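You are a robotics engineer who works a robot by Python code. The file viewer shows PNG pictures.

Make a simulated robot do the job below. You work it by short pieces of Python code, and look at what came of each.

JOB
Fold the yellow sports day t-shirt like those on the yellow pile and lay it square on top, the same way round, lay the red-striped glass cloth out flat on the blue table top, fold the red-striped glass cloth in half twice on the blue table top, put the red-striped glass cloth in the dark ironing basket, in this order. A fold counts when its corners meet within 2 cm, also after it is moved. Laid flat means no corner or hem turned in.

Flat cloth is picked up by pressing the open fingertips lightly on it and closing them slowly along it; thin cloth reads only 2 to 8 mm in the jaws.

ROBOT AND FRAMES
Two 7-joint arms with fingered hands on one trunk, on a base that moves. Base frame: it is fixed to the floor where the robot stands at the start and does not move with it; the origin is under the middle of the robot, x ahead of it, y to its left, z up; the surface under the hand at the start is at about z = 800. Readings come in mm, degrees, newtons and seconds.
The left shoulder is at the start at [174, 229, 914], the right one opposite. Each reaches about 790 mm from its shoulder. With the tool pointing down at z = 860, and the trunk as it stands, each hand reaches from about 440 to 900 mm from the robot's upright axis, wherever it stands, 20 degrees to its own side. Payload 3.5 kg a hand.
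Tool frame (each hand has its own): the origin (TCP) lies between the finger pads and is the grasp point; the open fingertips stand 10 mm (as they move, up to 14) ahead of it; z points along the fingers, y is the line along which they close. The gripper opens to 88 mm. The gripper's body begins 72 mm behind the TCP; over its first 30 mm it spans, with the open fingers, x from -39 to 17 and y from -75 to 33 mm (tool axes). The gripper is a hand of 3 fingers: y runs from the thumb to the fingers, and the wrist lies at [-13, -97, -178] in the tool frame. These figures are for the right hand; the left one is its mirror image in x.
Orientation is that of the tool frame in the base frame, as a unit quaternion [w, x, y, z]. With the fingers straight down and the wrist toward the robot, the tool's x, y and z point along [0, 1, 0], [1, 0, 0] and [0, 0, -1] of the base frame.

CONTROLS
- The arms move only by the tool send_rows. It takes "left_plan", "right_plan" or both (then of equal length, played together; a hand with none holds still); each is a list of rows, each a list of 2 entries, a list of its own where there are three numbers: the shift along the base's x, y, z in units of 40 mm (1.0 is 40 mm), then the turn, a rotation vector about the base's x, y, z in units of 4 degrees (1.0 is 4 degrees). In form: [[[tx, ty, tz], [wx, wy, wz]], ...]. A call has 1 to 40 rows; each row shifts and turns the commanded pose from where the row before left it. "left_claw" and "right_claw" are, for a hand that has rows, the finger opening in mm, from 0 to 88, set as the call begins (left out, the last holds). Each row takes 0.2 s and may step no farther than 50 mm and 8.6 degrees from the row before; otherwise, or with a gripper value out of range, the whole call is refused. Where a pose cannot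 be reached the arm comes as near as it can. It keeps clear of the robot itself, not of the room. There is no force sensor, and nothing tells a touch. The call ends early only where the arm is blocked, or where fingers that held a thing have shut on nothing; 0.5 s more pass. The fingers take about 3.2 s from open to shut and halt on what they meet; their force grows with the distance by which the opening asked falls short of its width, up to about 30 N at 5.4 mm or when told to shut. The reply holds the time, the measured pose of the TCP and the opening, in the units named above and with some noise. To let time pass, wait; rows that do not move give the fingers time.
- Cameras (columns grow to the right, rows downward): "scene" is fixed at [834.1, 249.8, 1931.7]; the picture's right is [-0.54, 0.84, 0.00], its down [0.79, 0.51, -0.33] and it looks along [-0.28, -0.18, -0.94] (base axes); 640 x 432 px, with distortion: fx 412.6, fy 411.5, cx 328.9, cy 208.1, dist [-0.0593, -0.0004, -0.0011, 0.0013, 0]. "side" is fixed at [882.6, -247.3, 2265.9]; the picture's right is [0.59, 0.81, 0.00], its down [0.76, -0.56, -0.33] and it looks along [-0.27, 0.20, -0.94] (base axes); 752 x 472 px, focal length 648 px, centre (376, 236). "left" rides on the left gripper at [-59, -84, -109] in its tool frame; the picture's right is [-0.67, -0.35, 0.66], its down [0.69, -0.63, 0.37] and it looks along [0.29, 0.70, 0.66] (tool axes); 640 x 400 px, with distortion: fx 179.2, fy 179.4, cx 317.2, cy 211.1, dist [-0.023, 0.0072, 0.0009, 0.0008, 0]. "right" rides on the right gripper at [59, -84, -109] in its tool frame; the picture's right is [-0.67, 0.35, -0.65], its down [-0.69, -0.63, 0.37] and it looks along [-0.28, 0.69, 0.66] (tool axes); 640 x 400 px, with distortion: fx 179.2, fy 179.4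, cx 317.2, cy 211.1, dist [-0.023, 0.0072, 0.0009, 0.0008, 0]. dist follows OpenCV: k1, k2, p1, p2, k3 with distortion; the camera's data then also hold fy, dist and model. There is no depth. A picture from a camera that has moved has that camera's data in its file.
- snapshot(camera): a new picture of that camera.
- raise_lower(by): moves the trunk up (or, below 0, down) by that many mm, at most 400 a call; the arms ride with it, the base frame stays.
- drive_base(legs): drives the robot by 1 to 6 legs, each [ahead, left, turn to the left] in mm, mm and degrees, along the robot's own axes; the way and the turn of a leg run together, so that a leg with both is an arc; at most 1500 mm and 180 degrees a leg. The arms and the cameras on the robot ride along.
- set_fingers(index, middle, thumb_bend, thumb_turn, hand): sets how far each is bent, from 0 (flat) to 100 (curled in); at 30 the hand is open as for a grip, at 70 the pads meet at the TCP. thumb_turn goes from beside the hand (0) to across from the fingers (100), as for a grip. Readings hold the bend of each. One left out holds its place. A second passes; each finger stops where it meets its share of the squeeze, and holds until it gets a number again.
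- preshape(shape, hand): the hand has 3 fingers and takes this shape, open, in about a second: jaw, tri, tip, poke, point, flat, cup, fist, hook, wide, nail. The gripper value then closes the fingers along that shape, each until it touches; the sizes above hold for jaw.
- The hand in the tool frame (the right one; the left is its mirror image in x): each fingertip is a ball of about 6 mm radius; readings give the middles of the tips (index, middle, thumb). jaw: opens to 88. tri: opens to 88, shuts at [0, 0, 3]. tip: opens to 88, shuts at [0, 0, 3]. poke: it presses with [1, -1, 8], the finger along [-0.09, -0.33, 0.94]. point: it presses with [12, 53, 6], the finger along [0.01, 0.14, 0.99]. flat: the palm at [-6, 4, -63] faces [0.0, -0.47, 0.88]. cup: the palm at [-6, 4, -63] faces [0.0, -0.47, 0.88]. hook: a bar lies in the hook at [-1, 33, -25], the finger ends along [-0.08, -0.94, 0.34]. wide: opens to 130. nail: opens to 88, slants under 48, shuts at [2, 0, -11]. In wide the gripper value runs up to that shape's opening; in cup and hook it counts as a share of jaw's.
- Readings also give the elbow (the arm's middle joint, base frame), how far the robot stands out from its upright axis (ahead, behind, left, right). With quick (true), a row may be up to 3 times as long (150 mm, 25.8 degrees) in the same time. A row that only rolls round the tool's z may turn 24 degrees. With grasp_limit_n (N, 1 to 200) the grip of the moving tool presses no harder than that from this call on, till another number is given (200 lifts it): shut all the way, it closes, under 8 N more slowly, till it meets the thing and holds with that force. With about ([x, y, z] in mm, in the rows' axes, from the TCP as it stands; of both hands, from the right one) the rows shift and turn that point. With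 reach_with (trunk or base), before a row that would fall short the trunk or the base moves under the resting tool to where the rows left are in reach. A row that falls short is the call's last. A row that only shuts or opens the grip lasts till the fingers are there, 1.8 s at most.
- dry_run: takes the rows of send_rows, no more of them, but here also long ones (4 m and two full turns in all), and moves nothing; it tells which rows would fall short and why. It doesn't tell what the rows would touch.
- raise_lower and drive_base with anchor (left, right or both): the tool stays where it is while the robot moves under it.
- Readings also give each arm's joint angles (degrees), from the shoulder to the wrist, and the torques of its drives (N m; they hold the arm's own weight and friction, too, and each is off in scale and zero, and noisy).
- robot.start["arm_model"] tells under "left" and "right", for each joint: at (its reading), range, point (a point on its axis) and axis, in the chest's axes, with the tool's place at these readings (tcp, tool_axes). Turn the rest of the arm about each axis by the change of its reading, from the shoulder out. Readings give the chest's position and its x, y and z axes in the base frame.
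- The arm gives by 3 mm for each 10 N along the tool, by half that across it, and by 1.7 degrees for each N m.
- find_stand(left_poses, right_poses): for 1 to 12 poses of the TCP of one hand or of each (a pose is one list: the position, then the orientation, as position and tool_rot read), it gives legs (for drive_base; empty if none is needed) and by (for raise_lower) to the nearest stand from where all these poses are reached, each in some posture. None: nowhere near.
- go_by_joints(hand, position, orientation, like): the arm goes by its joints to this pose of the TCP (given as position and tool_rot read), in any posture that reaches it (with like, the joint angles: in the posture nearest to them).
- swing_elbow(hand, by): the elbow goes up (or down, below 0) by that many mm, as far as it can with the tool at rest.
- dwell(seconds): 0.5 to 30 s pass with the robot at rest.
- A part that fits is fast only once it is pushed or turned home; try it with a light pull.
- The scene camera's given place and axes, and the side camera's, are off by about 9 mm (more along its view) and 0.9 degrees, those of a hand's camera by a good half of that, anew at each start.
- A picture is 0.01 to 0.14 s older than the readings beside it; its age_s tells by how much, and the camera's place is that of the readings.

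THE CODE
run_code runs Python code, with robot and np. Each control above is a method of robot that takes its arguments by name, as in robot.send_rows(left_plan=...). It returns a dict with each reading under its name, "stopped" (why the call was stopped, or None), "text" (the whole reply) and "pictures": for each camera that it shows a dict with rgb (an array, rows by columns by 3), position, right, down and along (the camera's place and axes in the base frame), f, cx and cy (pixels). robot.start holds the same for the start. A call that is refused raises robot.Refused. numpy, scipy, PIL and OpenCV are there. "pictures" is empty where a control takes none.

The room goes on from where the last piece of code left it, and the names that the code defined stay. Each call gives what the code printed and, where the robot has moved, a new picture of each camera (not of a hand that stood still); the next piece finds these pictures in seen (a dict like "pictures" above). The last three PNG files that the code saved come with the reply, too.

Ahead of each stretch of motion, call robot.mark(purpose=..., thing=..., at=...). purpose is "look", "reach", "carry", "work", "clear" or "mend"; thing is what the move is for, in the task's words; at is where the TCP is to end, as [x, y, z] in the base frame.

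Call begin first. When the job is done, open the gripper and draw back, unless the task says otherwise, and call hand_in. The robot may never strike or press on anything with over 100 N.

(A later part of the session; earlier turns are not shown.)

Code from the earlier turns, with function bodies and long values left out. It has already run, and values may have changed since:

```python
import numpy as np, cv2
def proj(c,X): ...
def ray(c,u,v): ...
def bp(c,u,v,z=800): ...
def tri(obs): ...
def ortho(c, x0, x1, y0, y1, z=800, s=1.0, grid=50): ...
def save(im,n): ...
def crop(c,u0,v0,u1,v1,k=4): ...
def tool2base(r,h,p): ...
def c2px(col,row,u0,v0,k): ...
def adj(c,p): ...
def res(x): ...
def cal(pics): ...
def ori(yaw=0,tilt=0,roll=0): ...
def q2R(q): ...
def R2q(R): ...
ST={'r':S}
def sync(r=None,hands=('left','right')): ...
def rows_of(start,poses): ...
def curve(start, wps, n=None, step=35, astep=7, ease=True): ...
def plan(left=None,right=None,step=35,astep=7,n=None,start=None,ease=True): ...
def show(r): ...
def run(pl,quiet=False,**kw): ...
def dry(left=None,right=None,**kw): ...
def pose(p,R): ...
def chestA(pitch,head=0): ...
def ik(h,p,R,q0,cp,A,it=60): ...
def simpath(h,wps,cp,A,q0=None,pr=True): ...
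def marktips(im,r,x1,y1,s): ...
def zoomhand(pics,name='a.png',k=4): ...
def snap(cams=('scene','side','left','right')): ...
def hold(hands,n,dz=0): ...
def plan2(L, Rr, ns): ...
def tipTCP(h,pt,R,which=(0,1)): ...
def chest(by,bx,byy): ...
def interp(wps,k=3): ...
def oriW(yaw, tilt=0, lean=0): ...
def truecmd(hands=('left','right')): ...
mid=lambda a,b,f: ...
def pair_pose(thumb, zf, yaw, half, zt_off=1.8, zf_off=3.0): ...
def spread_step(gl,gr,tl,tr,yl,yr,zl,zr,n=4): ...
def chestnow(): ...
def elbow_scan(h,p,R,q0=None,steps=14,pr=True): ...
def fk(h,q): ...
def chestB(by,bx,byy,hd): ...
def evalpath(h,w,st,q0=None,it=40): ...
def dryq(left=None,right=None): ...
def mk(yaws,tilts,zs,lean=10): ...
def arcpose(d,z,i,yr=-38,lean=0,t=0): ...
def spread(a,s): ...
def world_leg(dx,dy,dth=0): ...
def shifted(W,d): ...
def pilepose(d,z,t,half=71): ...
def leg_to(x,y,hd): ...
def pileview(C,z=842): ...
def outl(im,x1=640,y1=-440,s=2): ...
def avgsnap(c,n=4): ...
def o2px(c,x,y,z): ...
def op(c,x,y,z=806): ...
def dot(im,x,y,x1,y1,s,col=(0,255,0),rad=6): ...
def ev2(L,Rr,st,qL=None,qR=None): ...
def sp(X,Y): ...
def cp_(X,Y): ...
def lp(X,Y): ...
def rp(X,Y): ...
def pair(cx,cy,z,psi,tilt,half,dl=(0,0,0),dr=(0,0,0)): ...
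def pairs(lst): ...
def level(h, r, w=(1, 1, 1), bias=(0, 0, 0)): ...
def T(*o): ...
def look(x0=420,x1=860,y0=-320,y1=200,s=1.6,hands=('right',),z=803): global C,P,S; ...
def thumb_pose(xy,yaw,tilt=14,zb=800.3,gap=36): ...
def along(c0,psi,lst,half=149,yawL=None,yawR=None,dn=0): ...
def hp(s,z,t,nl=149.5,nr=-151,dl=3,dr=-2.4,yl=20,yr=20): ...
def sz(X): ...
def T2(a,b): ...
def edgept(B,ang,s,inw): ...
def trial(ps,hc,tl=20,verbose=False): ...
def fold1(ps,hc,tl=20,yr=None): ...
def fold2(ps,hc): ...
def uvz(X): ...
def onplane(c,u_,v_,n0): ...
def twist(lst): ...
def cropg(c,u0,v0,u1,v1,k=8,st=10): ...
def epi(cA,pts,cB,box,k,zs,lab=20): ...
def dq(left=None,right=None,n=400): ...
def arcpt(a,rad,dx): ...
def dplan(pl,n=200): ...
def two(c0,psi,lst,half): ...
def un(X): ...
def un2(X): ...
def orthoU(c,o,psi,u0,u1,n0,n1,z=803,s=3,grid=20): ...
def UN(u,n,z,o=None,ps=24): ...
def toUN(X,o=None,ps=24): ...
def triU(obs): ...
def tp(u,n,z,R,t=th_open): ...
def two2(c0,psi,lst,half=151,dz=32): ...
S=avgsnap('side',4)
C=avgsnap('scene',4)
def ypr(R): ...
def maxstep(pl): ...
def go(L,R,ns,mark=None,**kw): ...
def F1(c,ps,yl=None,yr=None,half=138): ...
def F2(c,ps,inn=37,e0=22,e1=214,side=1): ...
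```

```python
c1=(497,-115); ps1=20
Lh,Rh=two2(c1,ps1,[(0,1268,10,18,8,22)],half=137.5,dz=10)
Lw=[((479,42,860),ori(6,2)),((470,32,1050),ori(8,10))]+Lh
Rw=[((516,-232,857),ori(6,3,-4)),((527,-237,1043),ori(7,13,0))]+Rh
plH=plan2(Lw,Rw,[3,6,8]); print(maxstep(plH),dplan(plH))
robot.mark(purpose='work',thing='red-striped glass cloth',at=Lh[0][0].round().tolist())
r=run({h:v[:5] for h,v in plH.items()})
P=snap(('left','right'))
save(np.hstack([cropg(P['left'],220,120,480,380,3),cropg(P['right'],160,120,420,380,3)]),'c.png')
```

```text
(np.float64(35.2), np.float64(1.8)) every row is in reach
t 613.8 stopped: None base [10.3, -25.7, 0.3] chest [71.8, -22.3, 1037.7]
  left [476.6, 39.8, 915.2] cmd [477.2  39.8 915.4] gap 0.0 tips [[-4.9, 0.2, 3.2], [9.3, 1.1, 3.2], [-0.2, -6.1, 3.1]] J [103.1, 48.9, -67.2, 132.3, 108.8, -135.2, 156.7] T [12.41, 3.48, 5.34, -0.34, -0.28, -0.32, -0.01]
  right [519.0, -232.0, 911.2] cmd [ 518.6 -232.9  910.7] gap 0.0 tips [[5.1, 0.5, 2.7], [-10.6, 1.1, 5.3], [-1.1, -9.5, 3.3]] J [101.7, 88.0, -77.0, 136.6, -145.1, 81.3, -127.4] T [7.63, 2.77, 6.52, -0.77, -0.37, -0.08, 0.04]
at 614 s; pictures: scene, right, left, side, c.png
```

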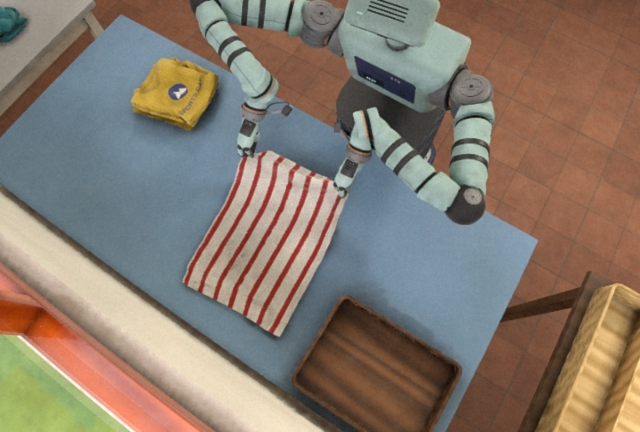

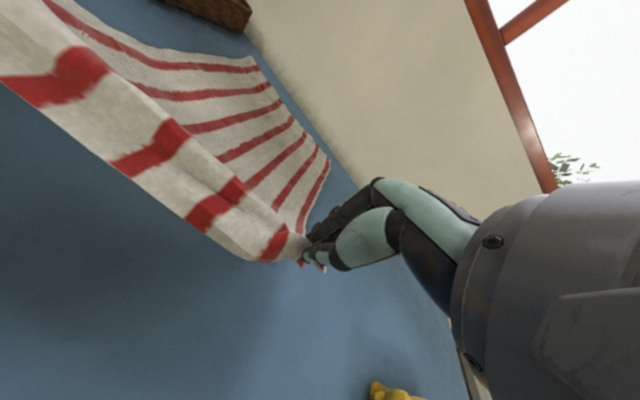

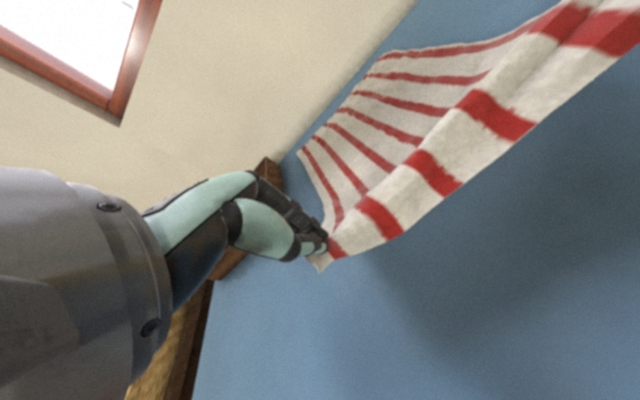

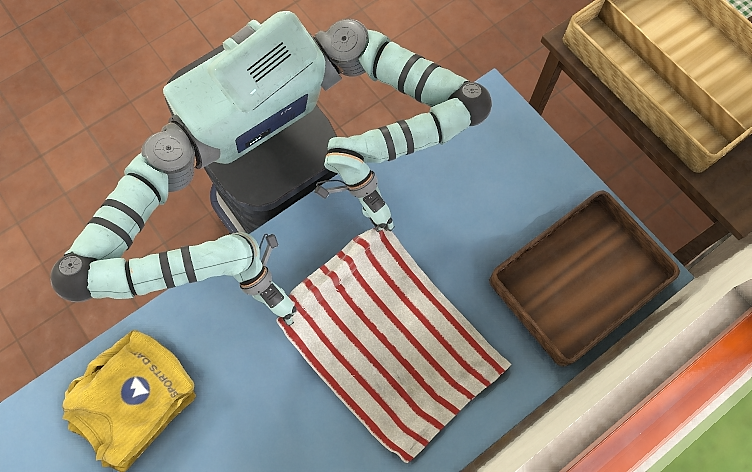

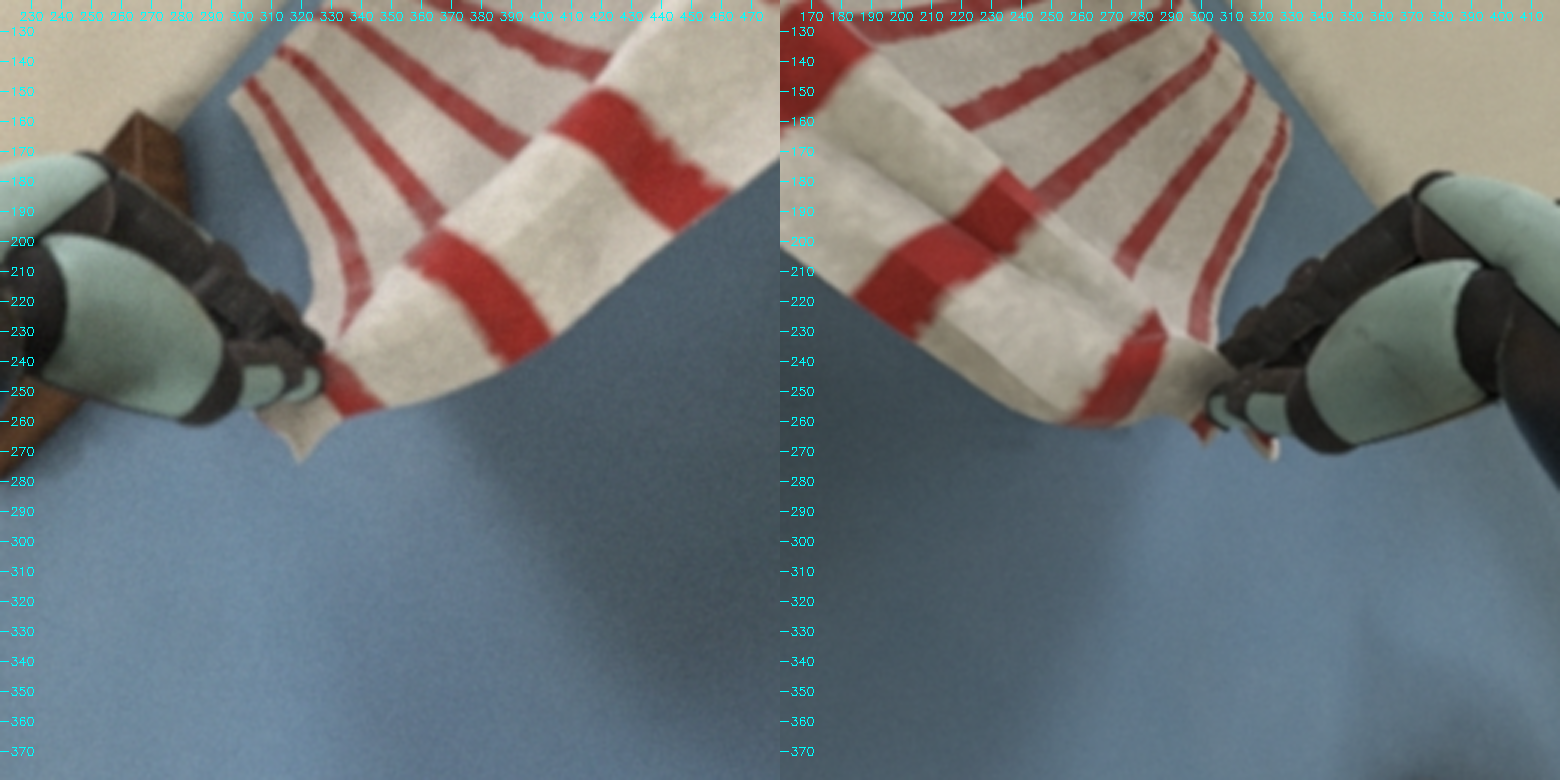

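```python
r=run({h:v[5:] for h,v in plH.items()})
S=avgsnap('side',2); C=avgsnap('scene',2); P=snap(('left','right'))
save(np.hstack([cropg(C,200,60,380,220,5),cropg(S,240,130,420,340,4)[:800]]),'a.png')
```

```text
t 617.3 stopped: None base [10.3, -25.7, 0.3] chest [70.4, -22.5, 1038.8]
  left [449.4, 13.9, 1268.0] cmd [ 450.    14.2 1268. ] gap 0.0 tips [[-4.9, 0.2, 3.2], [9.3, 1.1, 3.2], [-0.2, -6.1, 3.1]] J [157.0, 50.2, -71.1, 95.1, 142.5, -141.3, 137.8] T [8.23, 2.93, 3.44, -3.15, -0.49, -0.37, 0.08]
  right [545.2, -244.3, 1258.3] cmd [ 544.  -244.2 1258. ] gap 0.0 tips [[5.1, 0.5, 2.7], [-10.6, 1.1, 5.3], [-1.1, -9.5, 3.3]] J [137.8, 83.5, -65.4, 99.8, -123.7, 100.2, -167.1] T [6.89, -0.61, 5.33, -2.26, -0.4, -0.47, 0.07]
at 619 s; pictures: scene, right, left, side, a.png
```

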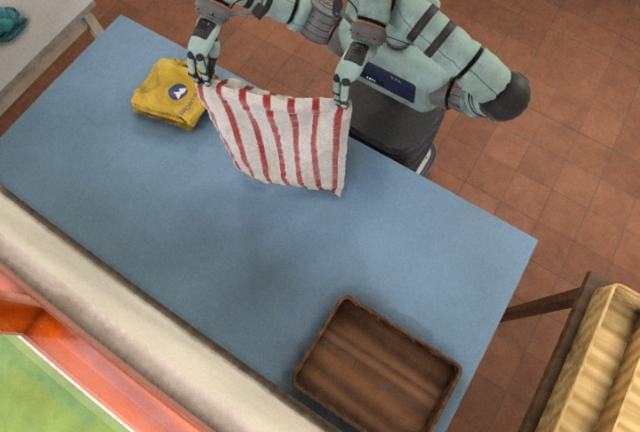

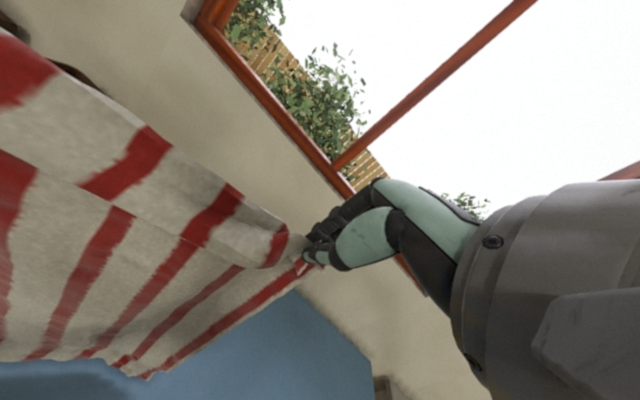

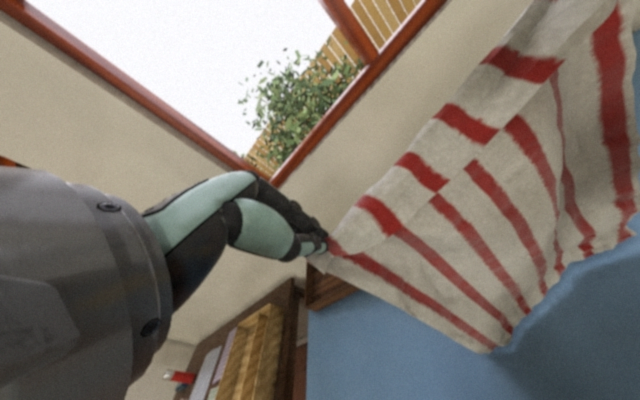

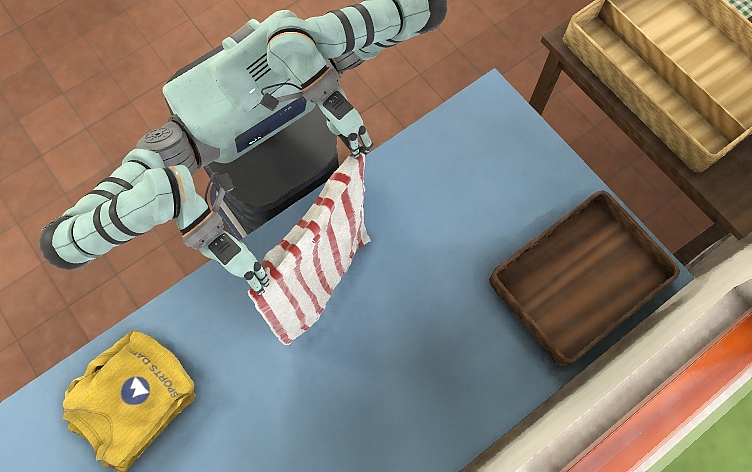

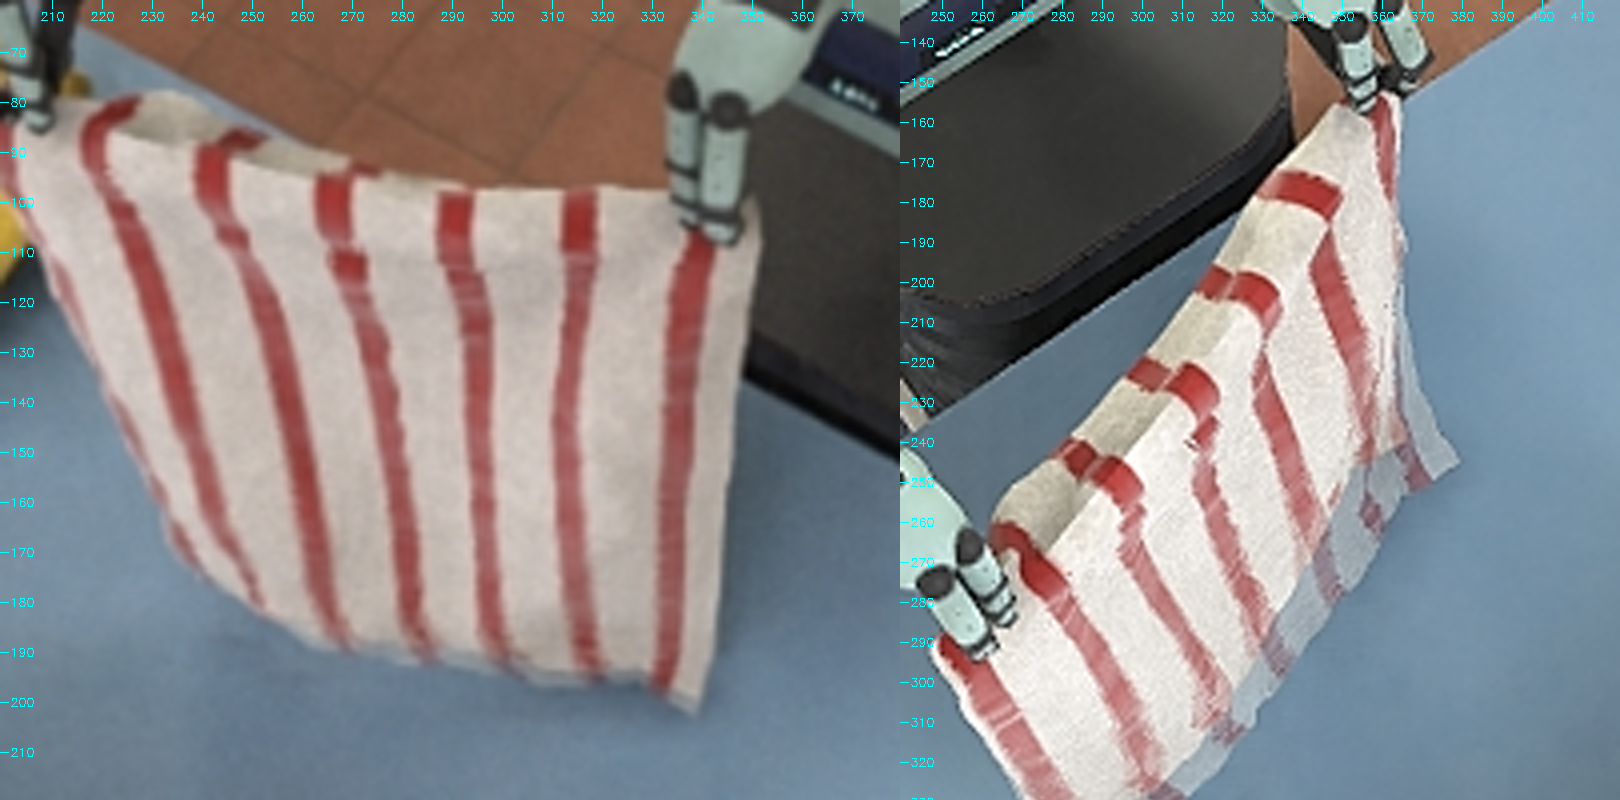

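```python
import time
time.sleep(2.0)
P=snap(); S=P['side']; C=P['scene']
save(np.hstack([cropg(C,215,140,365,220,6),cropg(S,260,215,400,355,6)[:480] if False else cv2.resize(cropg(S,260,215,400,355,5),(480,480))]),'a.png')
save(np.hstack([cropg(P['left'],440,200,640,400,4),cropg(P['right'],0,200,200,400,4)]),'c.png')
save(cropg(S,260,215,400,355,6),'b.png')
```

```text
at 621 s; pictures: a.png, c.png, b.png
```

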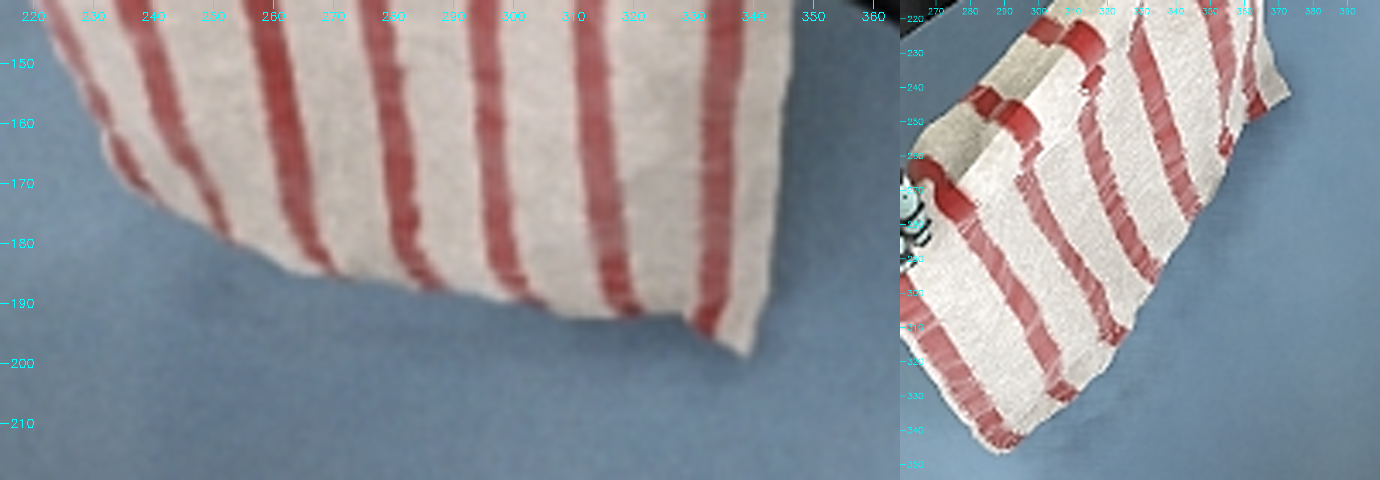

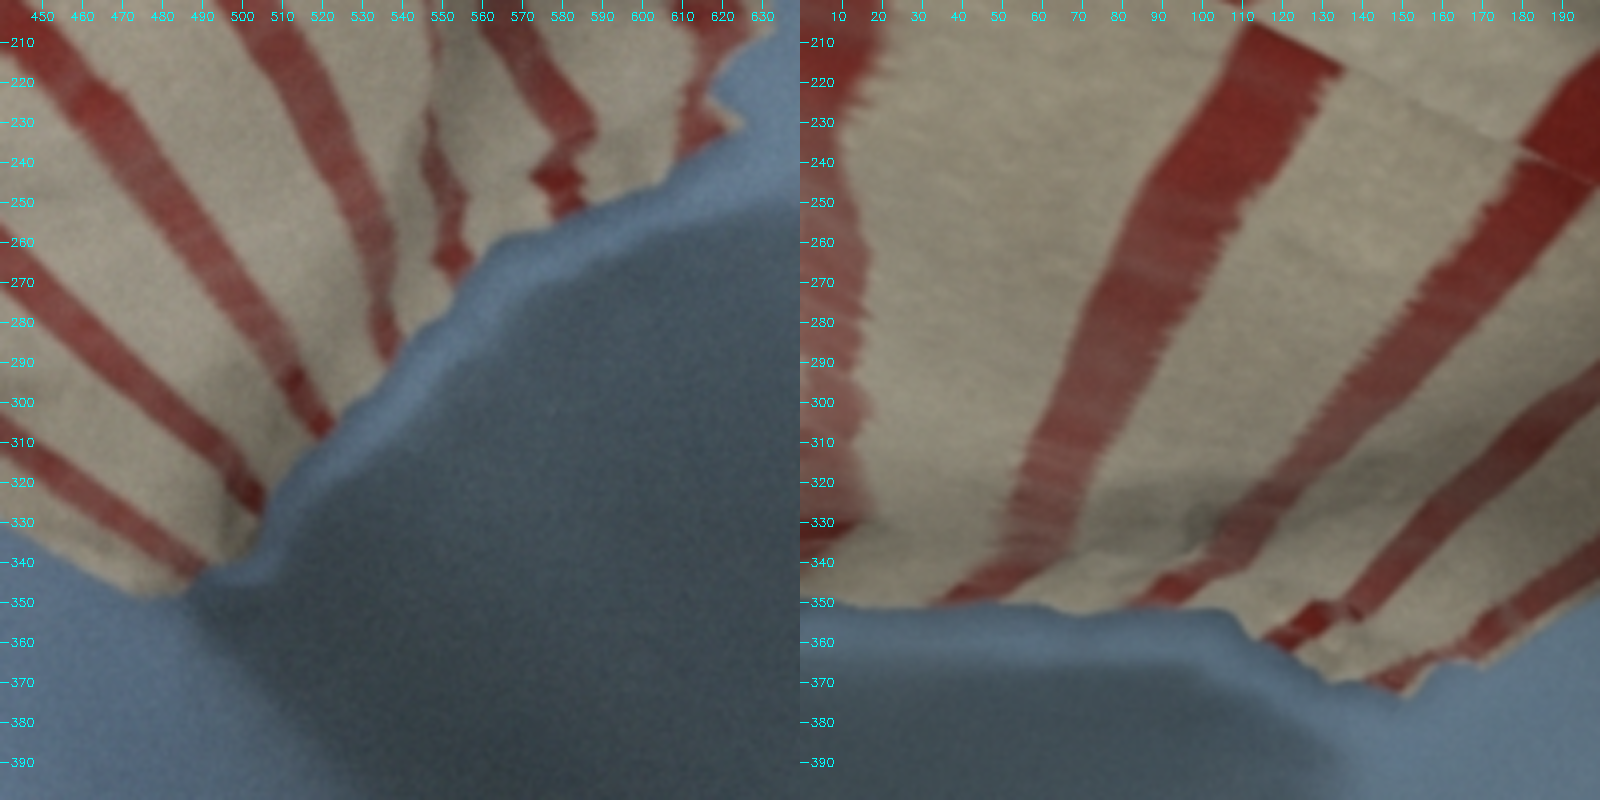

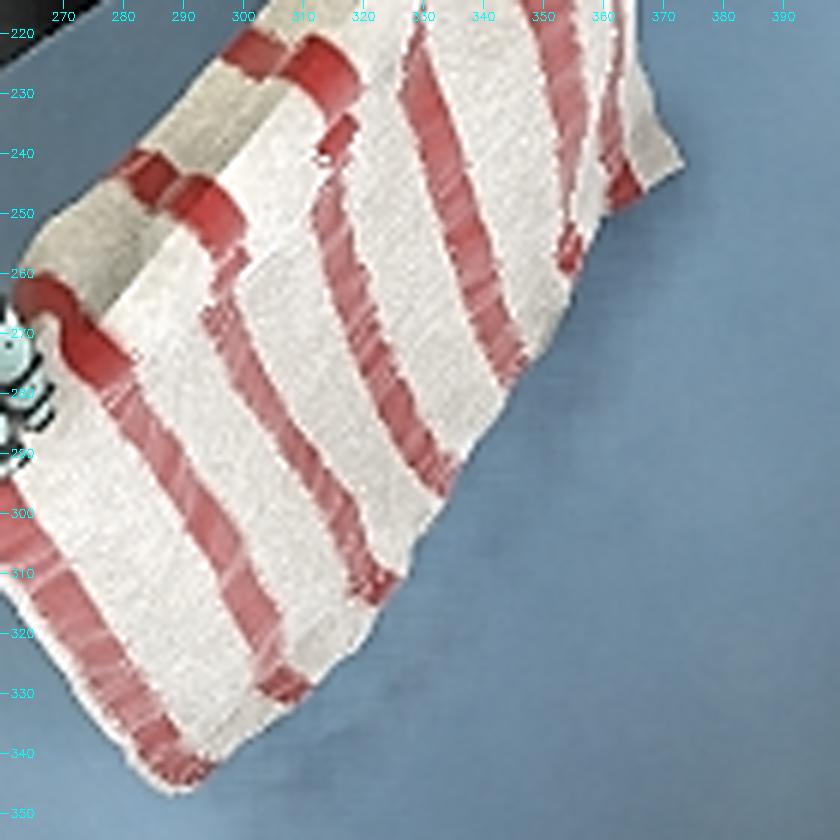

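```python
L_=P['left'];R_=P['right']
X,e=tri([(C,339.5,199),(S,373.5,242)]); print('TL tip',X.round(),np.round(e,1),toUN(X,np.array(c1,float),ps1))
for k,l,c,s in (('s2',(505.5,326),(318.5,192),(354.5,259)),('s3',(521.5,308),(302,190.5),(345.5,277)),('s4',(538.5,289),(286,188),(334,294.5)),('s5',(555,269),(270,185.5),(323,313)),('s6',(582,253),(253,179.5),(308.5,330.5)),('s7',(615,237),(240,173),(293,344))):
    X,e=tri([(L_,*l),(C,*c),(S,*s)]); print(k,X.round(),np.round(e,1),toUN(X,np.array(c1,float),ps1))
X,e=tri([(L_,626,231),(R_,150,374)]); print('TR tip',X.round(),np.round(e,1),toUN(X,np.array(c1,float),ps1))
X,e=tri([(L_,488,346),(C,331,195),(S,363.5,248.5)]); print('s1',X.round(),np.round(e,1),toUN(X,np.array(c1,float),ps1))
print(proj(L_,tri([(C,339.5,199),(S,373.5,242)])[0]))
```

```text
TL tip [467.  30. 809.] [0.7 0.7] [ 21.4 146.1 809.3]
s2 [480. -33. 814.] [0.9 2.7 2.9] [ 11.8  82.9 814.2]
s3 [501. -76. 811.] [1.  3.1 2.4] [ 17.3  35.6 811.1]
s4 [ 520. -120.  812.] [0.9 3.  2.4] [ 20.2 -12.6 812.2]
s5 [ 541. -164.  814.] [1.6 1.9 2. ] [ 24.4 -61.1 814. ]
s6 [ 553. -214.  813.] [4.8 5.  0.5] [  18.5 -112.2  813. ]
s7 [ 558. -259.  816.] [4.  4.2 0.5] [   8.  -156.5  815.8]
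TR tip [ 553. -263.  835.] [0.2 0.2] [   1.7 -157.8  834.8]
s1 [464.   6. 802.] [9.3 6.  3.5] [ 10.2 124.7 801.6]
[476.10358346 343.28423088]
at 621 s; pictures: none, as the robot has not moved
```

```python
L,Rr=two2(c1,ps1,[(45,1267,11,18,8,22),(85,1246,12,18,8,22),(135,1195,13,18,9,22),(213,1108,14,17,10,22),(288,1012,15,16,10,22)],half=138,dz=10)
r=go(L,Rr,[3,2,2,3,4])
O1=np.array(c1,float)
def lookU(u0,u1,n0,n1,s=2,z=808,o=None,ps=None,hands=True):
    global S,C,P
    o=O1 if o is None else o; ps=ps1 if ps is None else ps
    S=avgsnap('side',4); C=avgsnap('scene',4); P=snap(('left','right'))
    save(np.hstack([orthoU(S,o,ps,u0,u1,n0,n1,z=z,s=s),orthoU(C,o,ps,u0,u1,n0,n1,z=z,s=s)]),'a.png')
if r: lookU(-30,340,-200,200,2)
```

```text
t 623.8 stopped: None base [10.3, -25.7, 0.3] chest [72.5, -21.5, 1039.2]
  left [719.8, 113.4, 1011.7] cmd [ 720.4  113.2 1012. ] gap 0.0 tips [[-4.9, 0.2, 3.2], [9.3, 1.1, 3.2], [-0.2, -6.1, 3.1]] J [103.5, 47.5, -59.1, 84.7, 76.6, -106.3, 102.8] T [15.36, 4.83, 5.63, 0.13, -0.49, -0.06, 0.1]
  right [815.6, -145.1, 1002.9] cmd [ 814.8 -146.2 1002. ] gap 0.0 tips [[5.1, 0.5, 2.7], [-10.6, 1.1, 5.3], [-1.1, -9.5, 3.3]] J [107.3, 45.2, -70.3, 59.6, -134.4, 55.8, -154.7] T [13.25, 3.19, 6.4, -0.3, -0.28, -0.42, 0.07]
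at 625 s; pictures: scene, right, left, side, a.png
```

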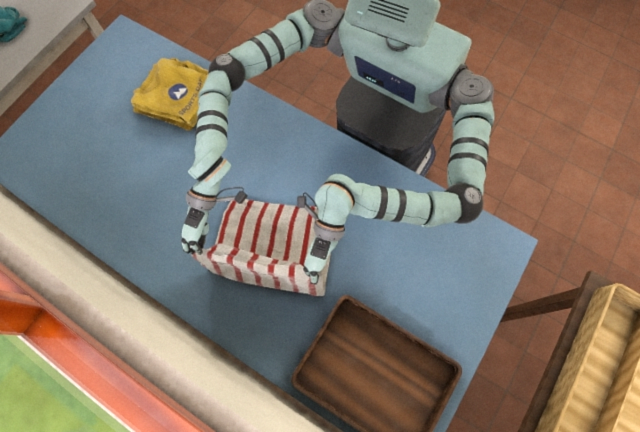

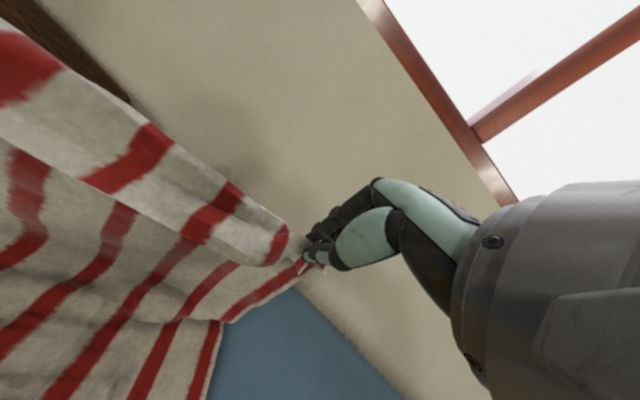

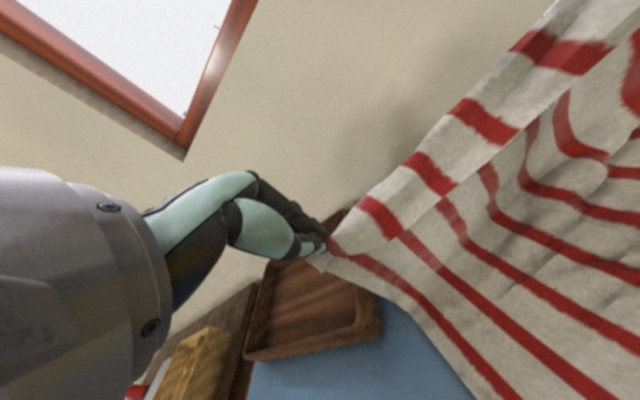

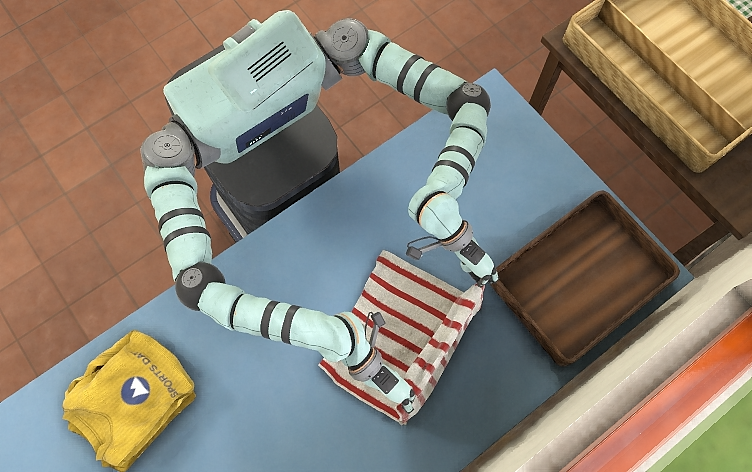

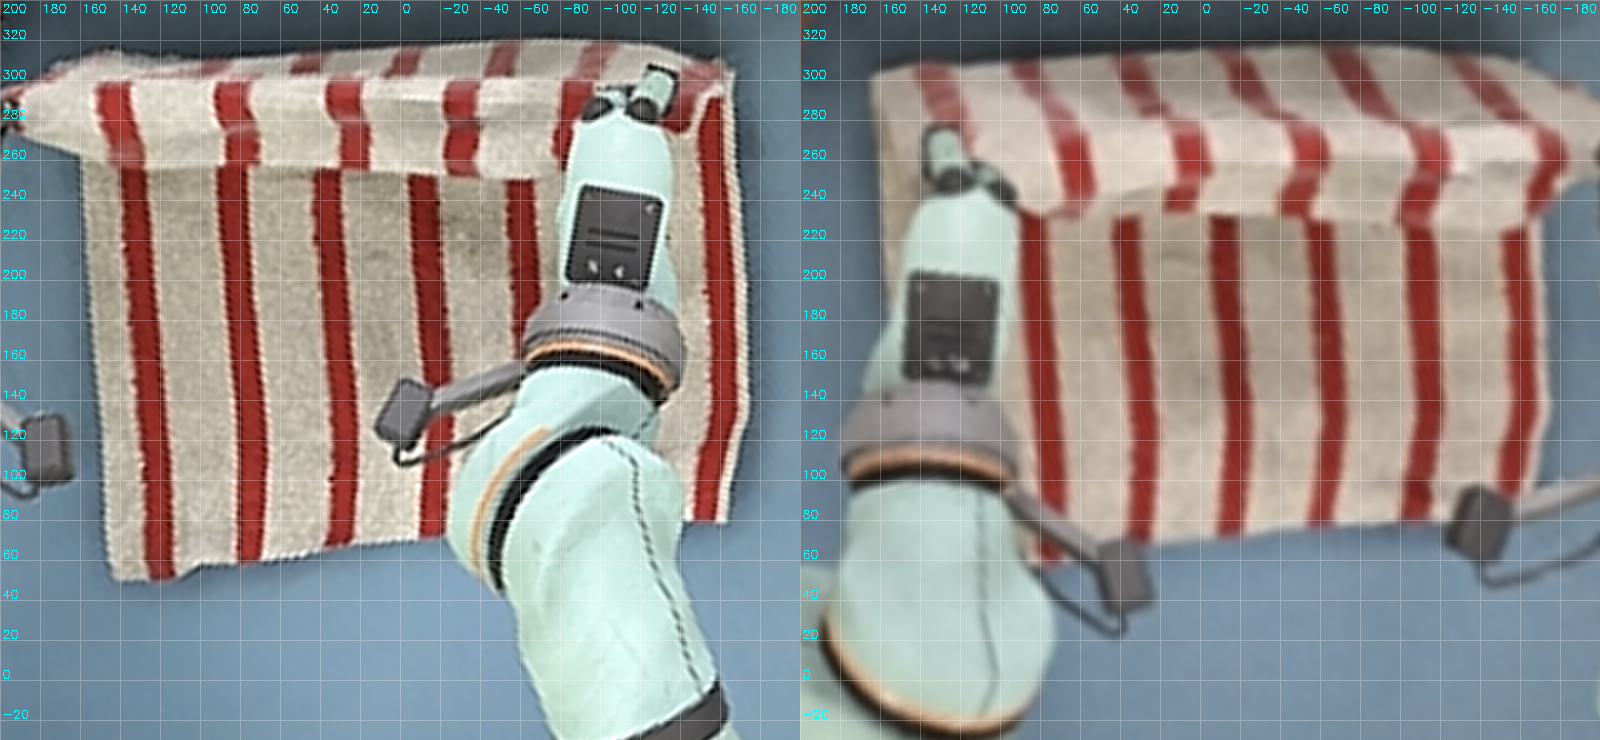

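```python
save(np.hstack([orthoU(S,O1,ps1,20,120,90,190,z=807,s=7,grid=10),orthoU(S,O1,ps1,40,140,-200,-100,z=807,s=7,grid=10)]),'b.png')
O2=UN(65,-9,0,O1,ps1)[:2]; ps2=25.6; print(O2)
U2=lambda u,n,z: UN(u,n,z,O2,ps2)
Lw=[(U2(240,124.5,1011),ori(16,15)),(U2(203,126,1008),ori(18,12)),(U2(150,128,938),ori(21,6)),(U2(102,130,876),ori(24,2))]
Rw=[(U2(234,-151,984),ori(11,22)),(U2(200,-148,984),ori(14,17)),(U2(150,-142,924),ori(19,9)),(U2(102,-137,870),ori(23,3,-2))]
plF=plan2(Lw,Rw,[3,3,4,3]); print(maxstep(plF),dplan(plF))
print(dq(Lw+[(U2(45,131,818),ori(25,0))],Rw+[(U2(45,-132,818),ori(25,0,-5))]))
```

```text
[ 561.15820164 -101.22592427]
(np.float64(27.4), np.float64(2.5)) every row is in reach
every row is in reach
at 625 s; pictures: scene, side, b.png
```

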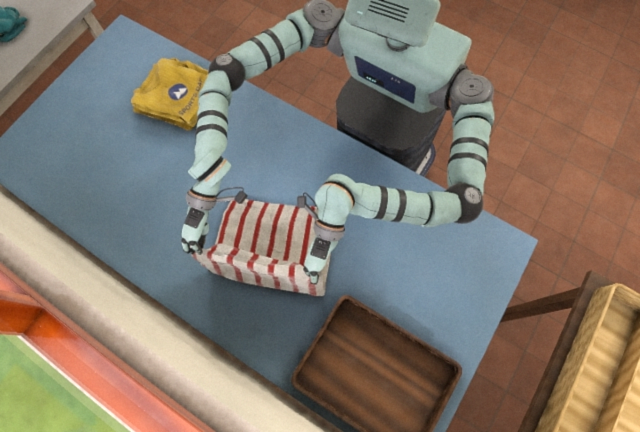

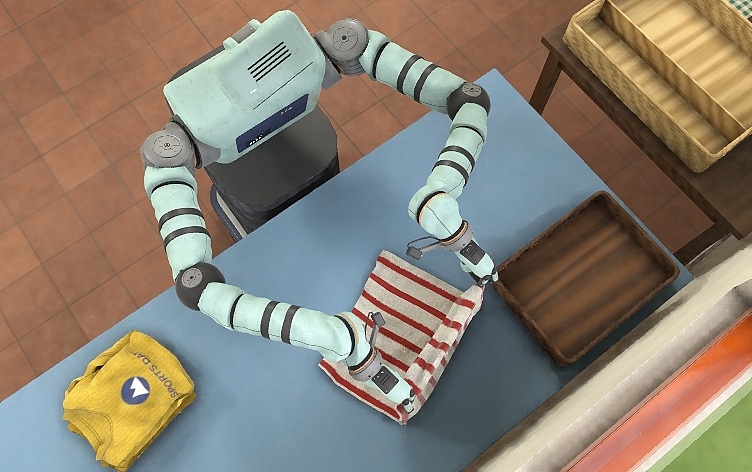

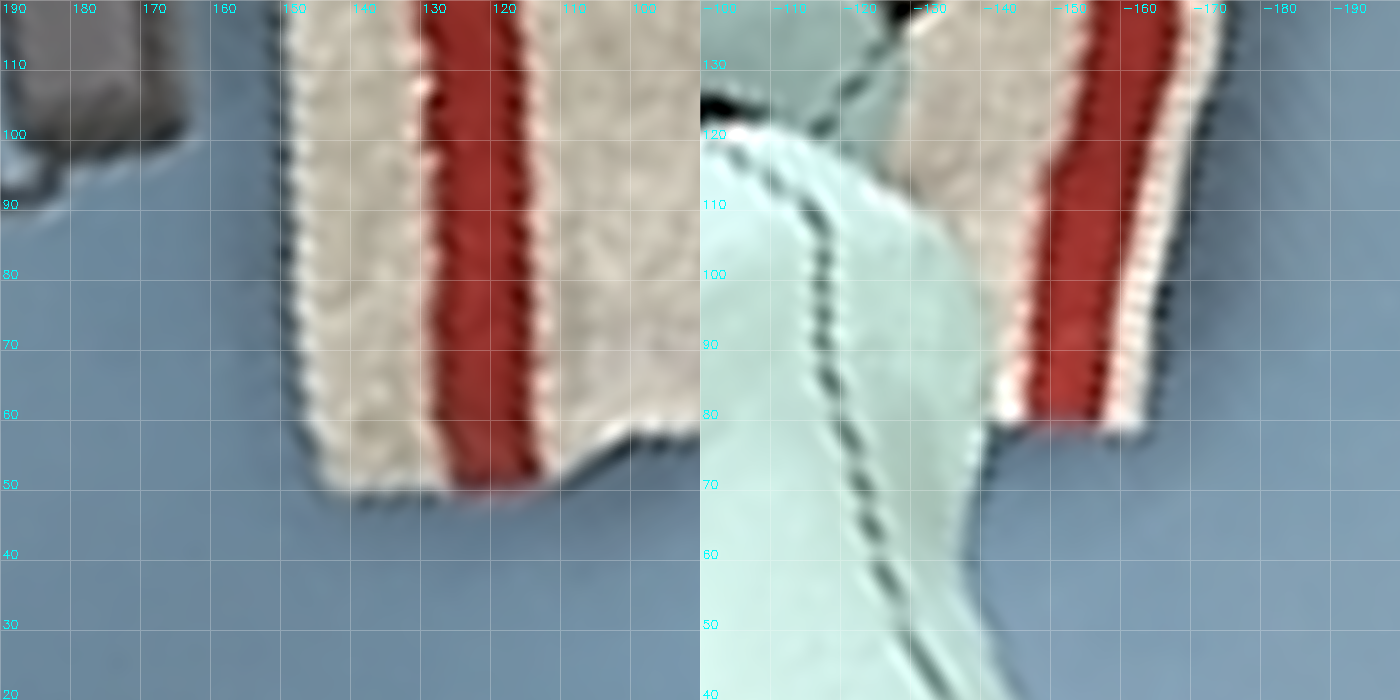

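```python
S=avgsnap('side',8); C=avgsnap('scene',8)
save(np.vstack([orthoU(S,O1,ps1,30,150,-190,170,z=807,s=4.4,grid=20),orthoU(C,O1,ps1,30,150,-190,170,z=807,s=4.4,grid=20)]),'a.png')
save(np.hstack([cropg(S,340,240,410,320,10),cropg(S,305,335,365,415,10)]),'b.png')
```

```text
at 625 s; pictures: a.png, b.png
```

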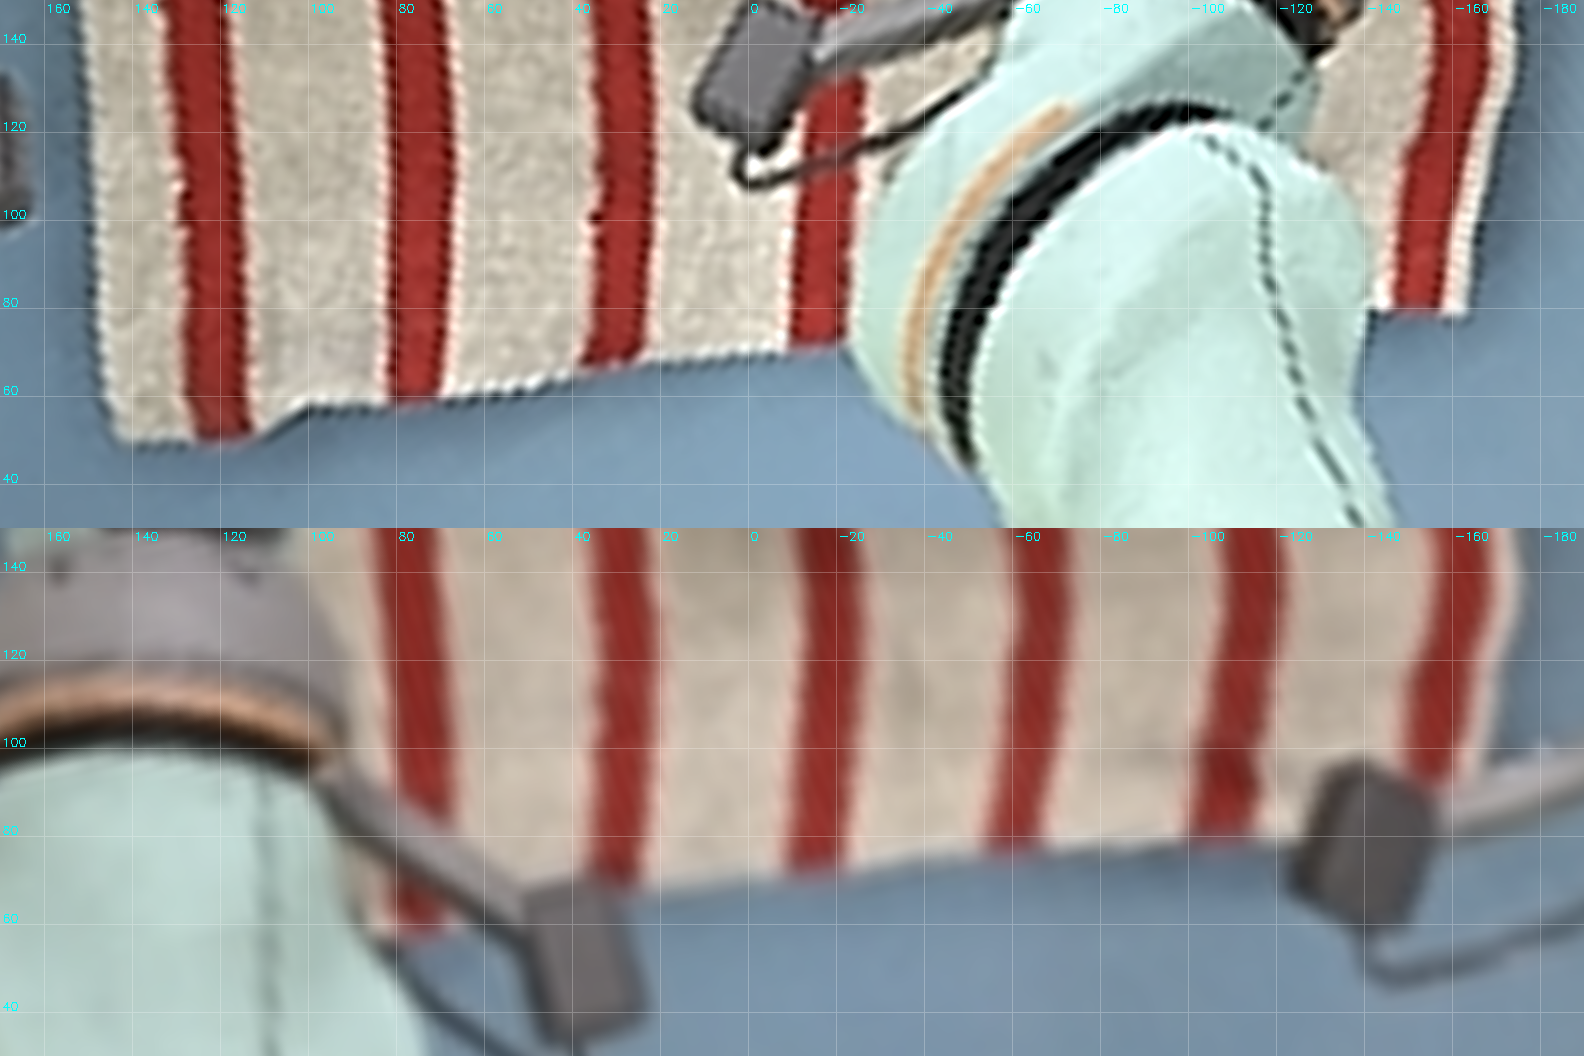

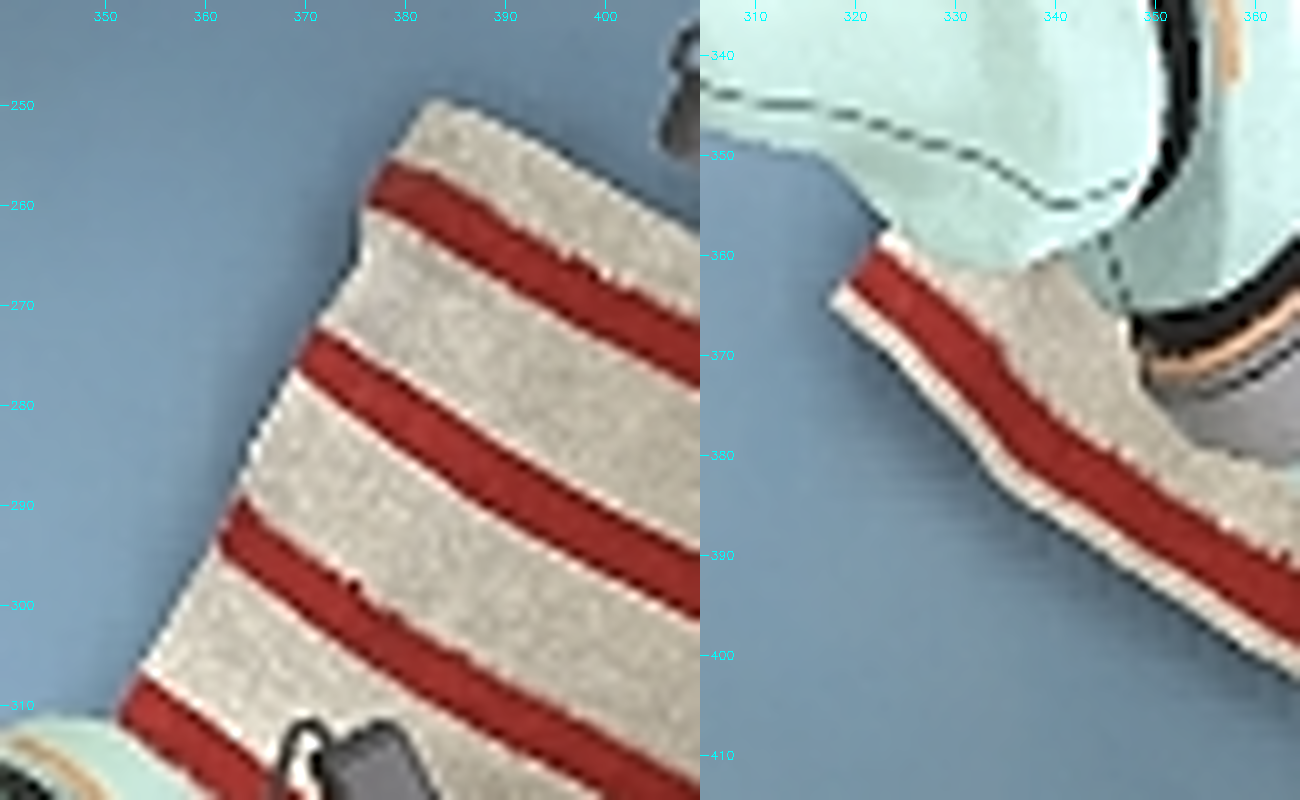

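```python
P=snap(('left','right'))
save(np.hstack([cropg(P['left'],300,200,560,400,3),cropg(P['right'],80,200,340,400,3)]),'c.png')
for z in (807,812,818):
    print(z,toUN(bp(P['right'],222.5,321,z),O1,ps1),toUN(bp(P['right'],205,398,z),O1,ps1),toUN(bp(P['left'],415,318,z),O1,ps1),toUN(bp(P['left'],474,398,z),O1,ps1))
for h in ('left','right'): print(toUN(ST['r'][h+'_position'],O1,ps1))
save(np.hstack([cropg(S,385,385,435,435,12),cropg(C,190,240,240,290,12)]),'b.png')
```

```text
807 [ 302.7 -160.6  807. ] [ 229.3 -171.6  807. ] [286.4 160.2 807. ] [204.4 158.6 807. ]
812 [ 300.4 -158.7  812. ] [ 228.3 -169.4  812. ] [284.4 159.  812. ] [203.8 157.4 812. ]
818 [ 297.6 -156.3  818. ] [ 227.2 -166.8  818. ] [281.9 157.5 818. ] [203.1 156.  818. ]
[ 287.5  138.4 1011.7]
[ 289.1 -137.3 1002.9]
at 625 s; pictures: c.png, b.png
```

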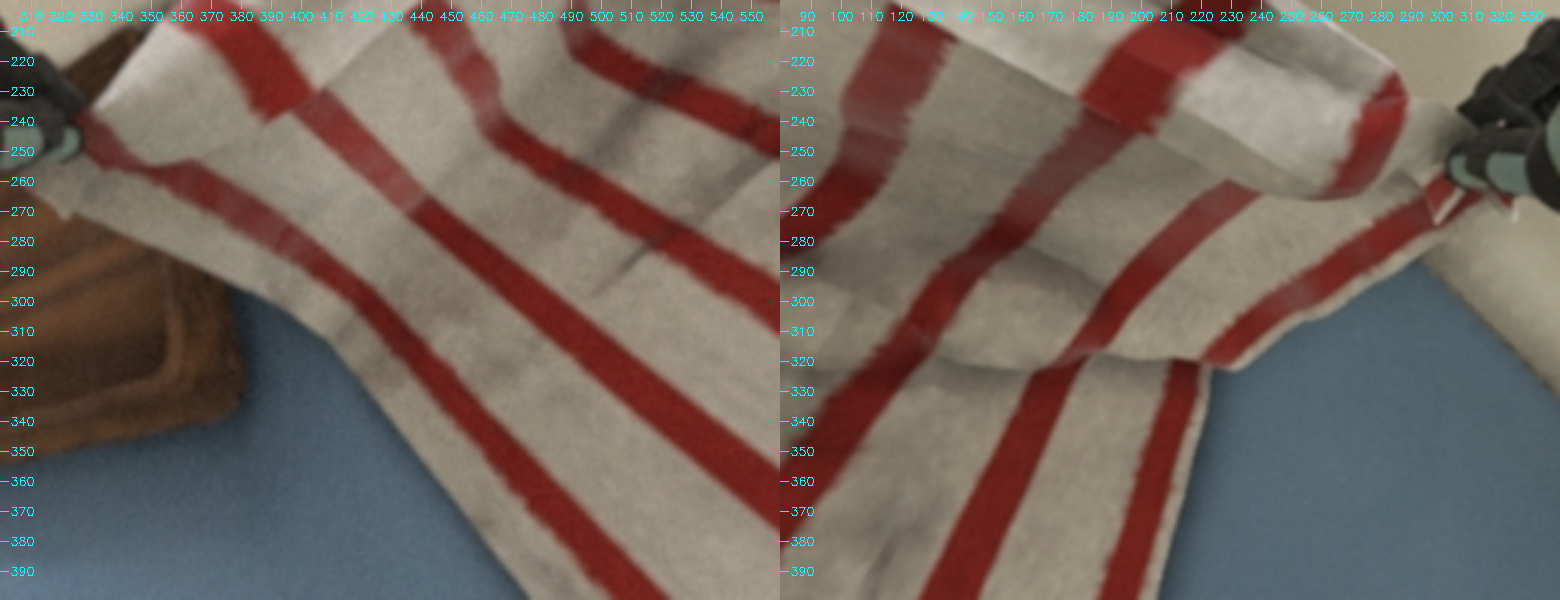

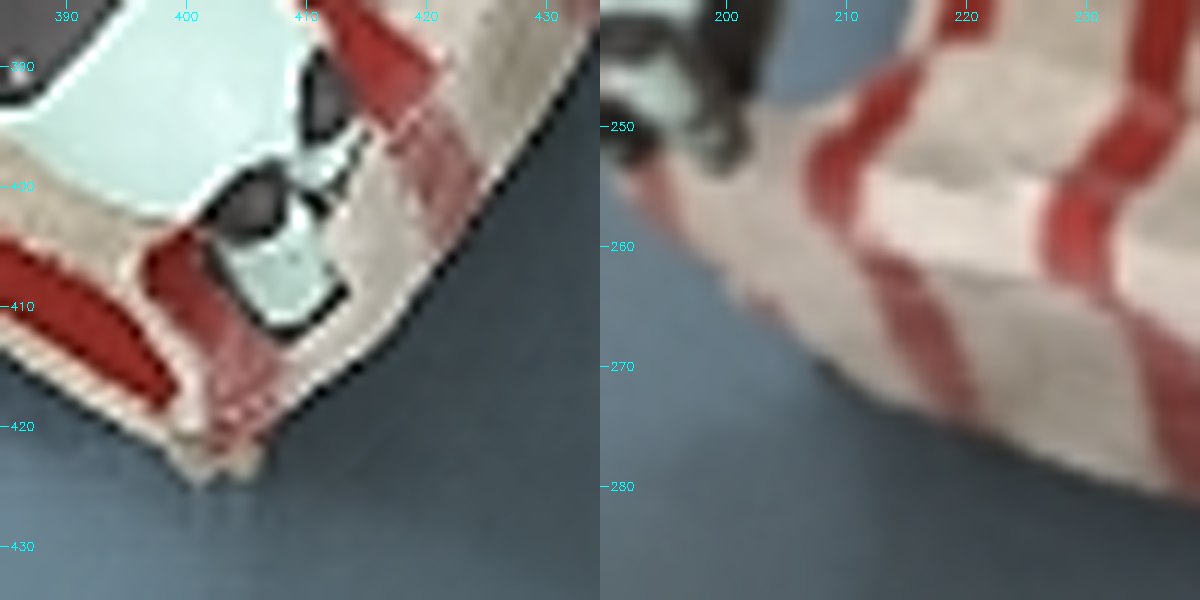

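```python
Lw=[(U2(203,126,1009),ori(18,12)),(U2(150,128,940),ori(21,6)),(U2(102,130,878),ori(24,2))]
Rw=[(U2(192,-148,995),ori(14,17)),(U2(148,-142,932),ori(19,9)),(U2(102,-137,874),ori(23,3,-2))]
r=go(Lw,Rw,[3,4,4])
if r:
    lookU(-50,290,-200,200,2,o=O2,ps=ps2)
    save(np.hstack([P['left']['rgb'],P['right']['rgb']]),'c.png')
```

```text
t 627.8 stopped: None base [10.3, -25.7, 0.3] chest [72.4, -22.2, 1037.6]
  left [595.5, 59.6, 878.3] cmd [597.   60.1 878. ] gap 0.0 tips [[-4.9, 0.2, 3.2], [9.3, 1.1, 3.2], [-0.2, -6.1, 3.1]] J [99.1, 44.7, -70.0, 104.7, 96.6, -125.6, 145.2] T [14.8, 3.43, 5.7, 0.07, -0.24, -0.31, 0.08]
  right [713.1, -180.4, 874.6] cmd [ 712.3 -180.7  874. ] gap 0.0 tips [[5.1, 0.5, 2.7], [-10.6, 1.1, 5.3], [-1.1, -9.5, 3.3]] J [96.5, 57.9, -72.6, 81.9, -123.4, 61.2, -167.4] T [12.27, 3.4, 7.7, -0.28, -0.04, -0.21, -0.02]
at 628 s; pictures: scene, right, left, side, a.png, c.png
```

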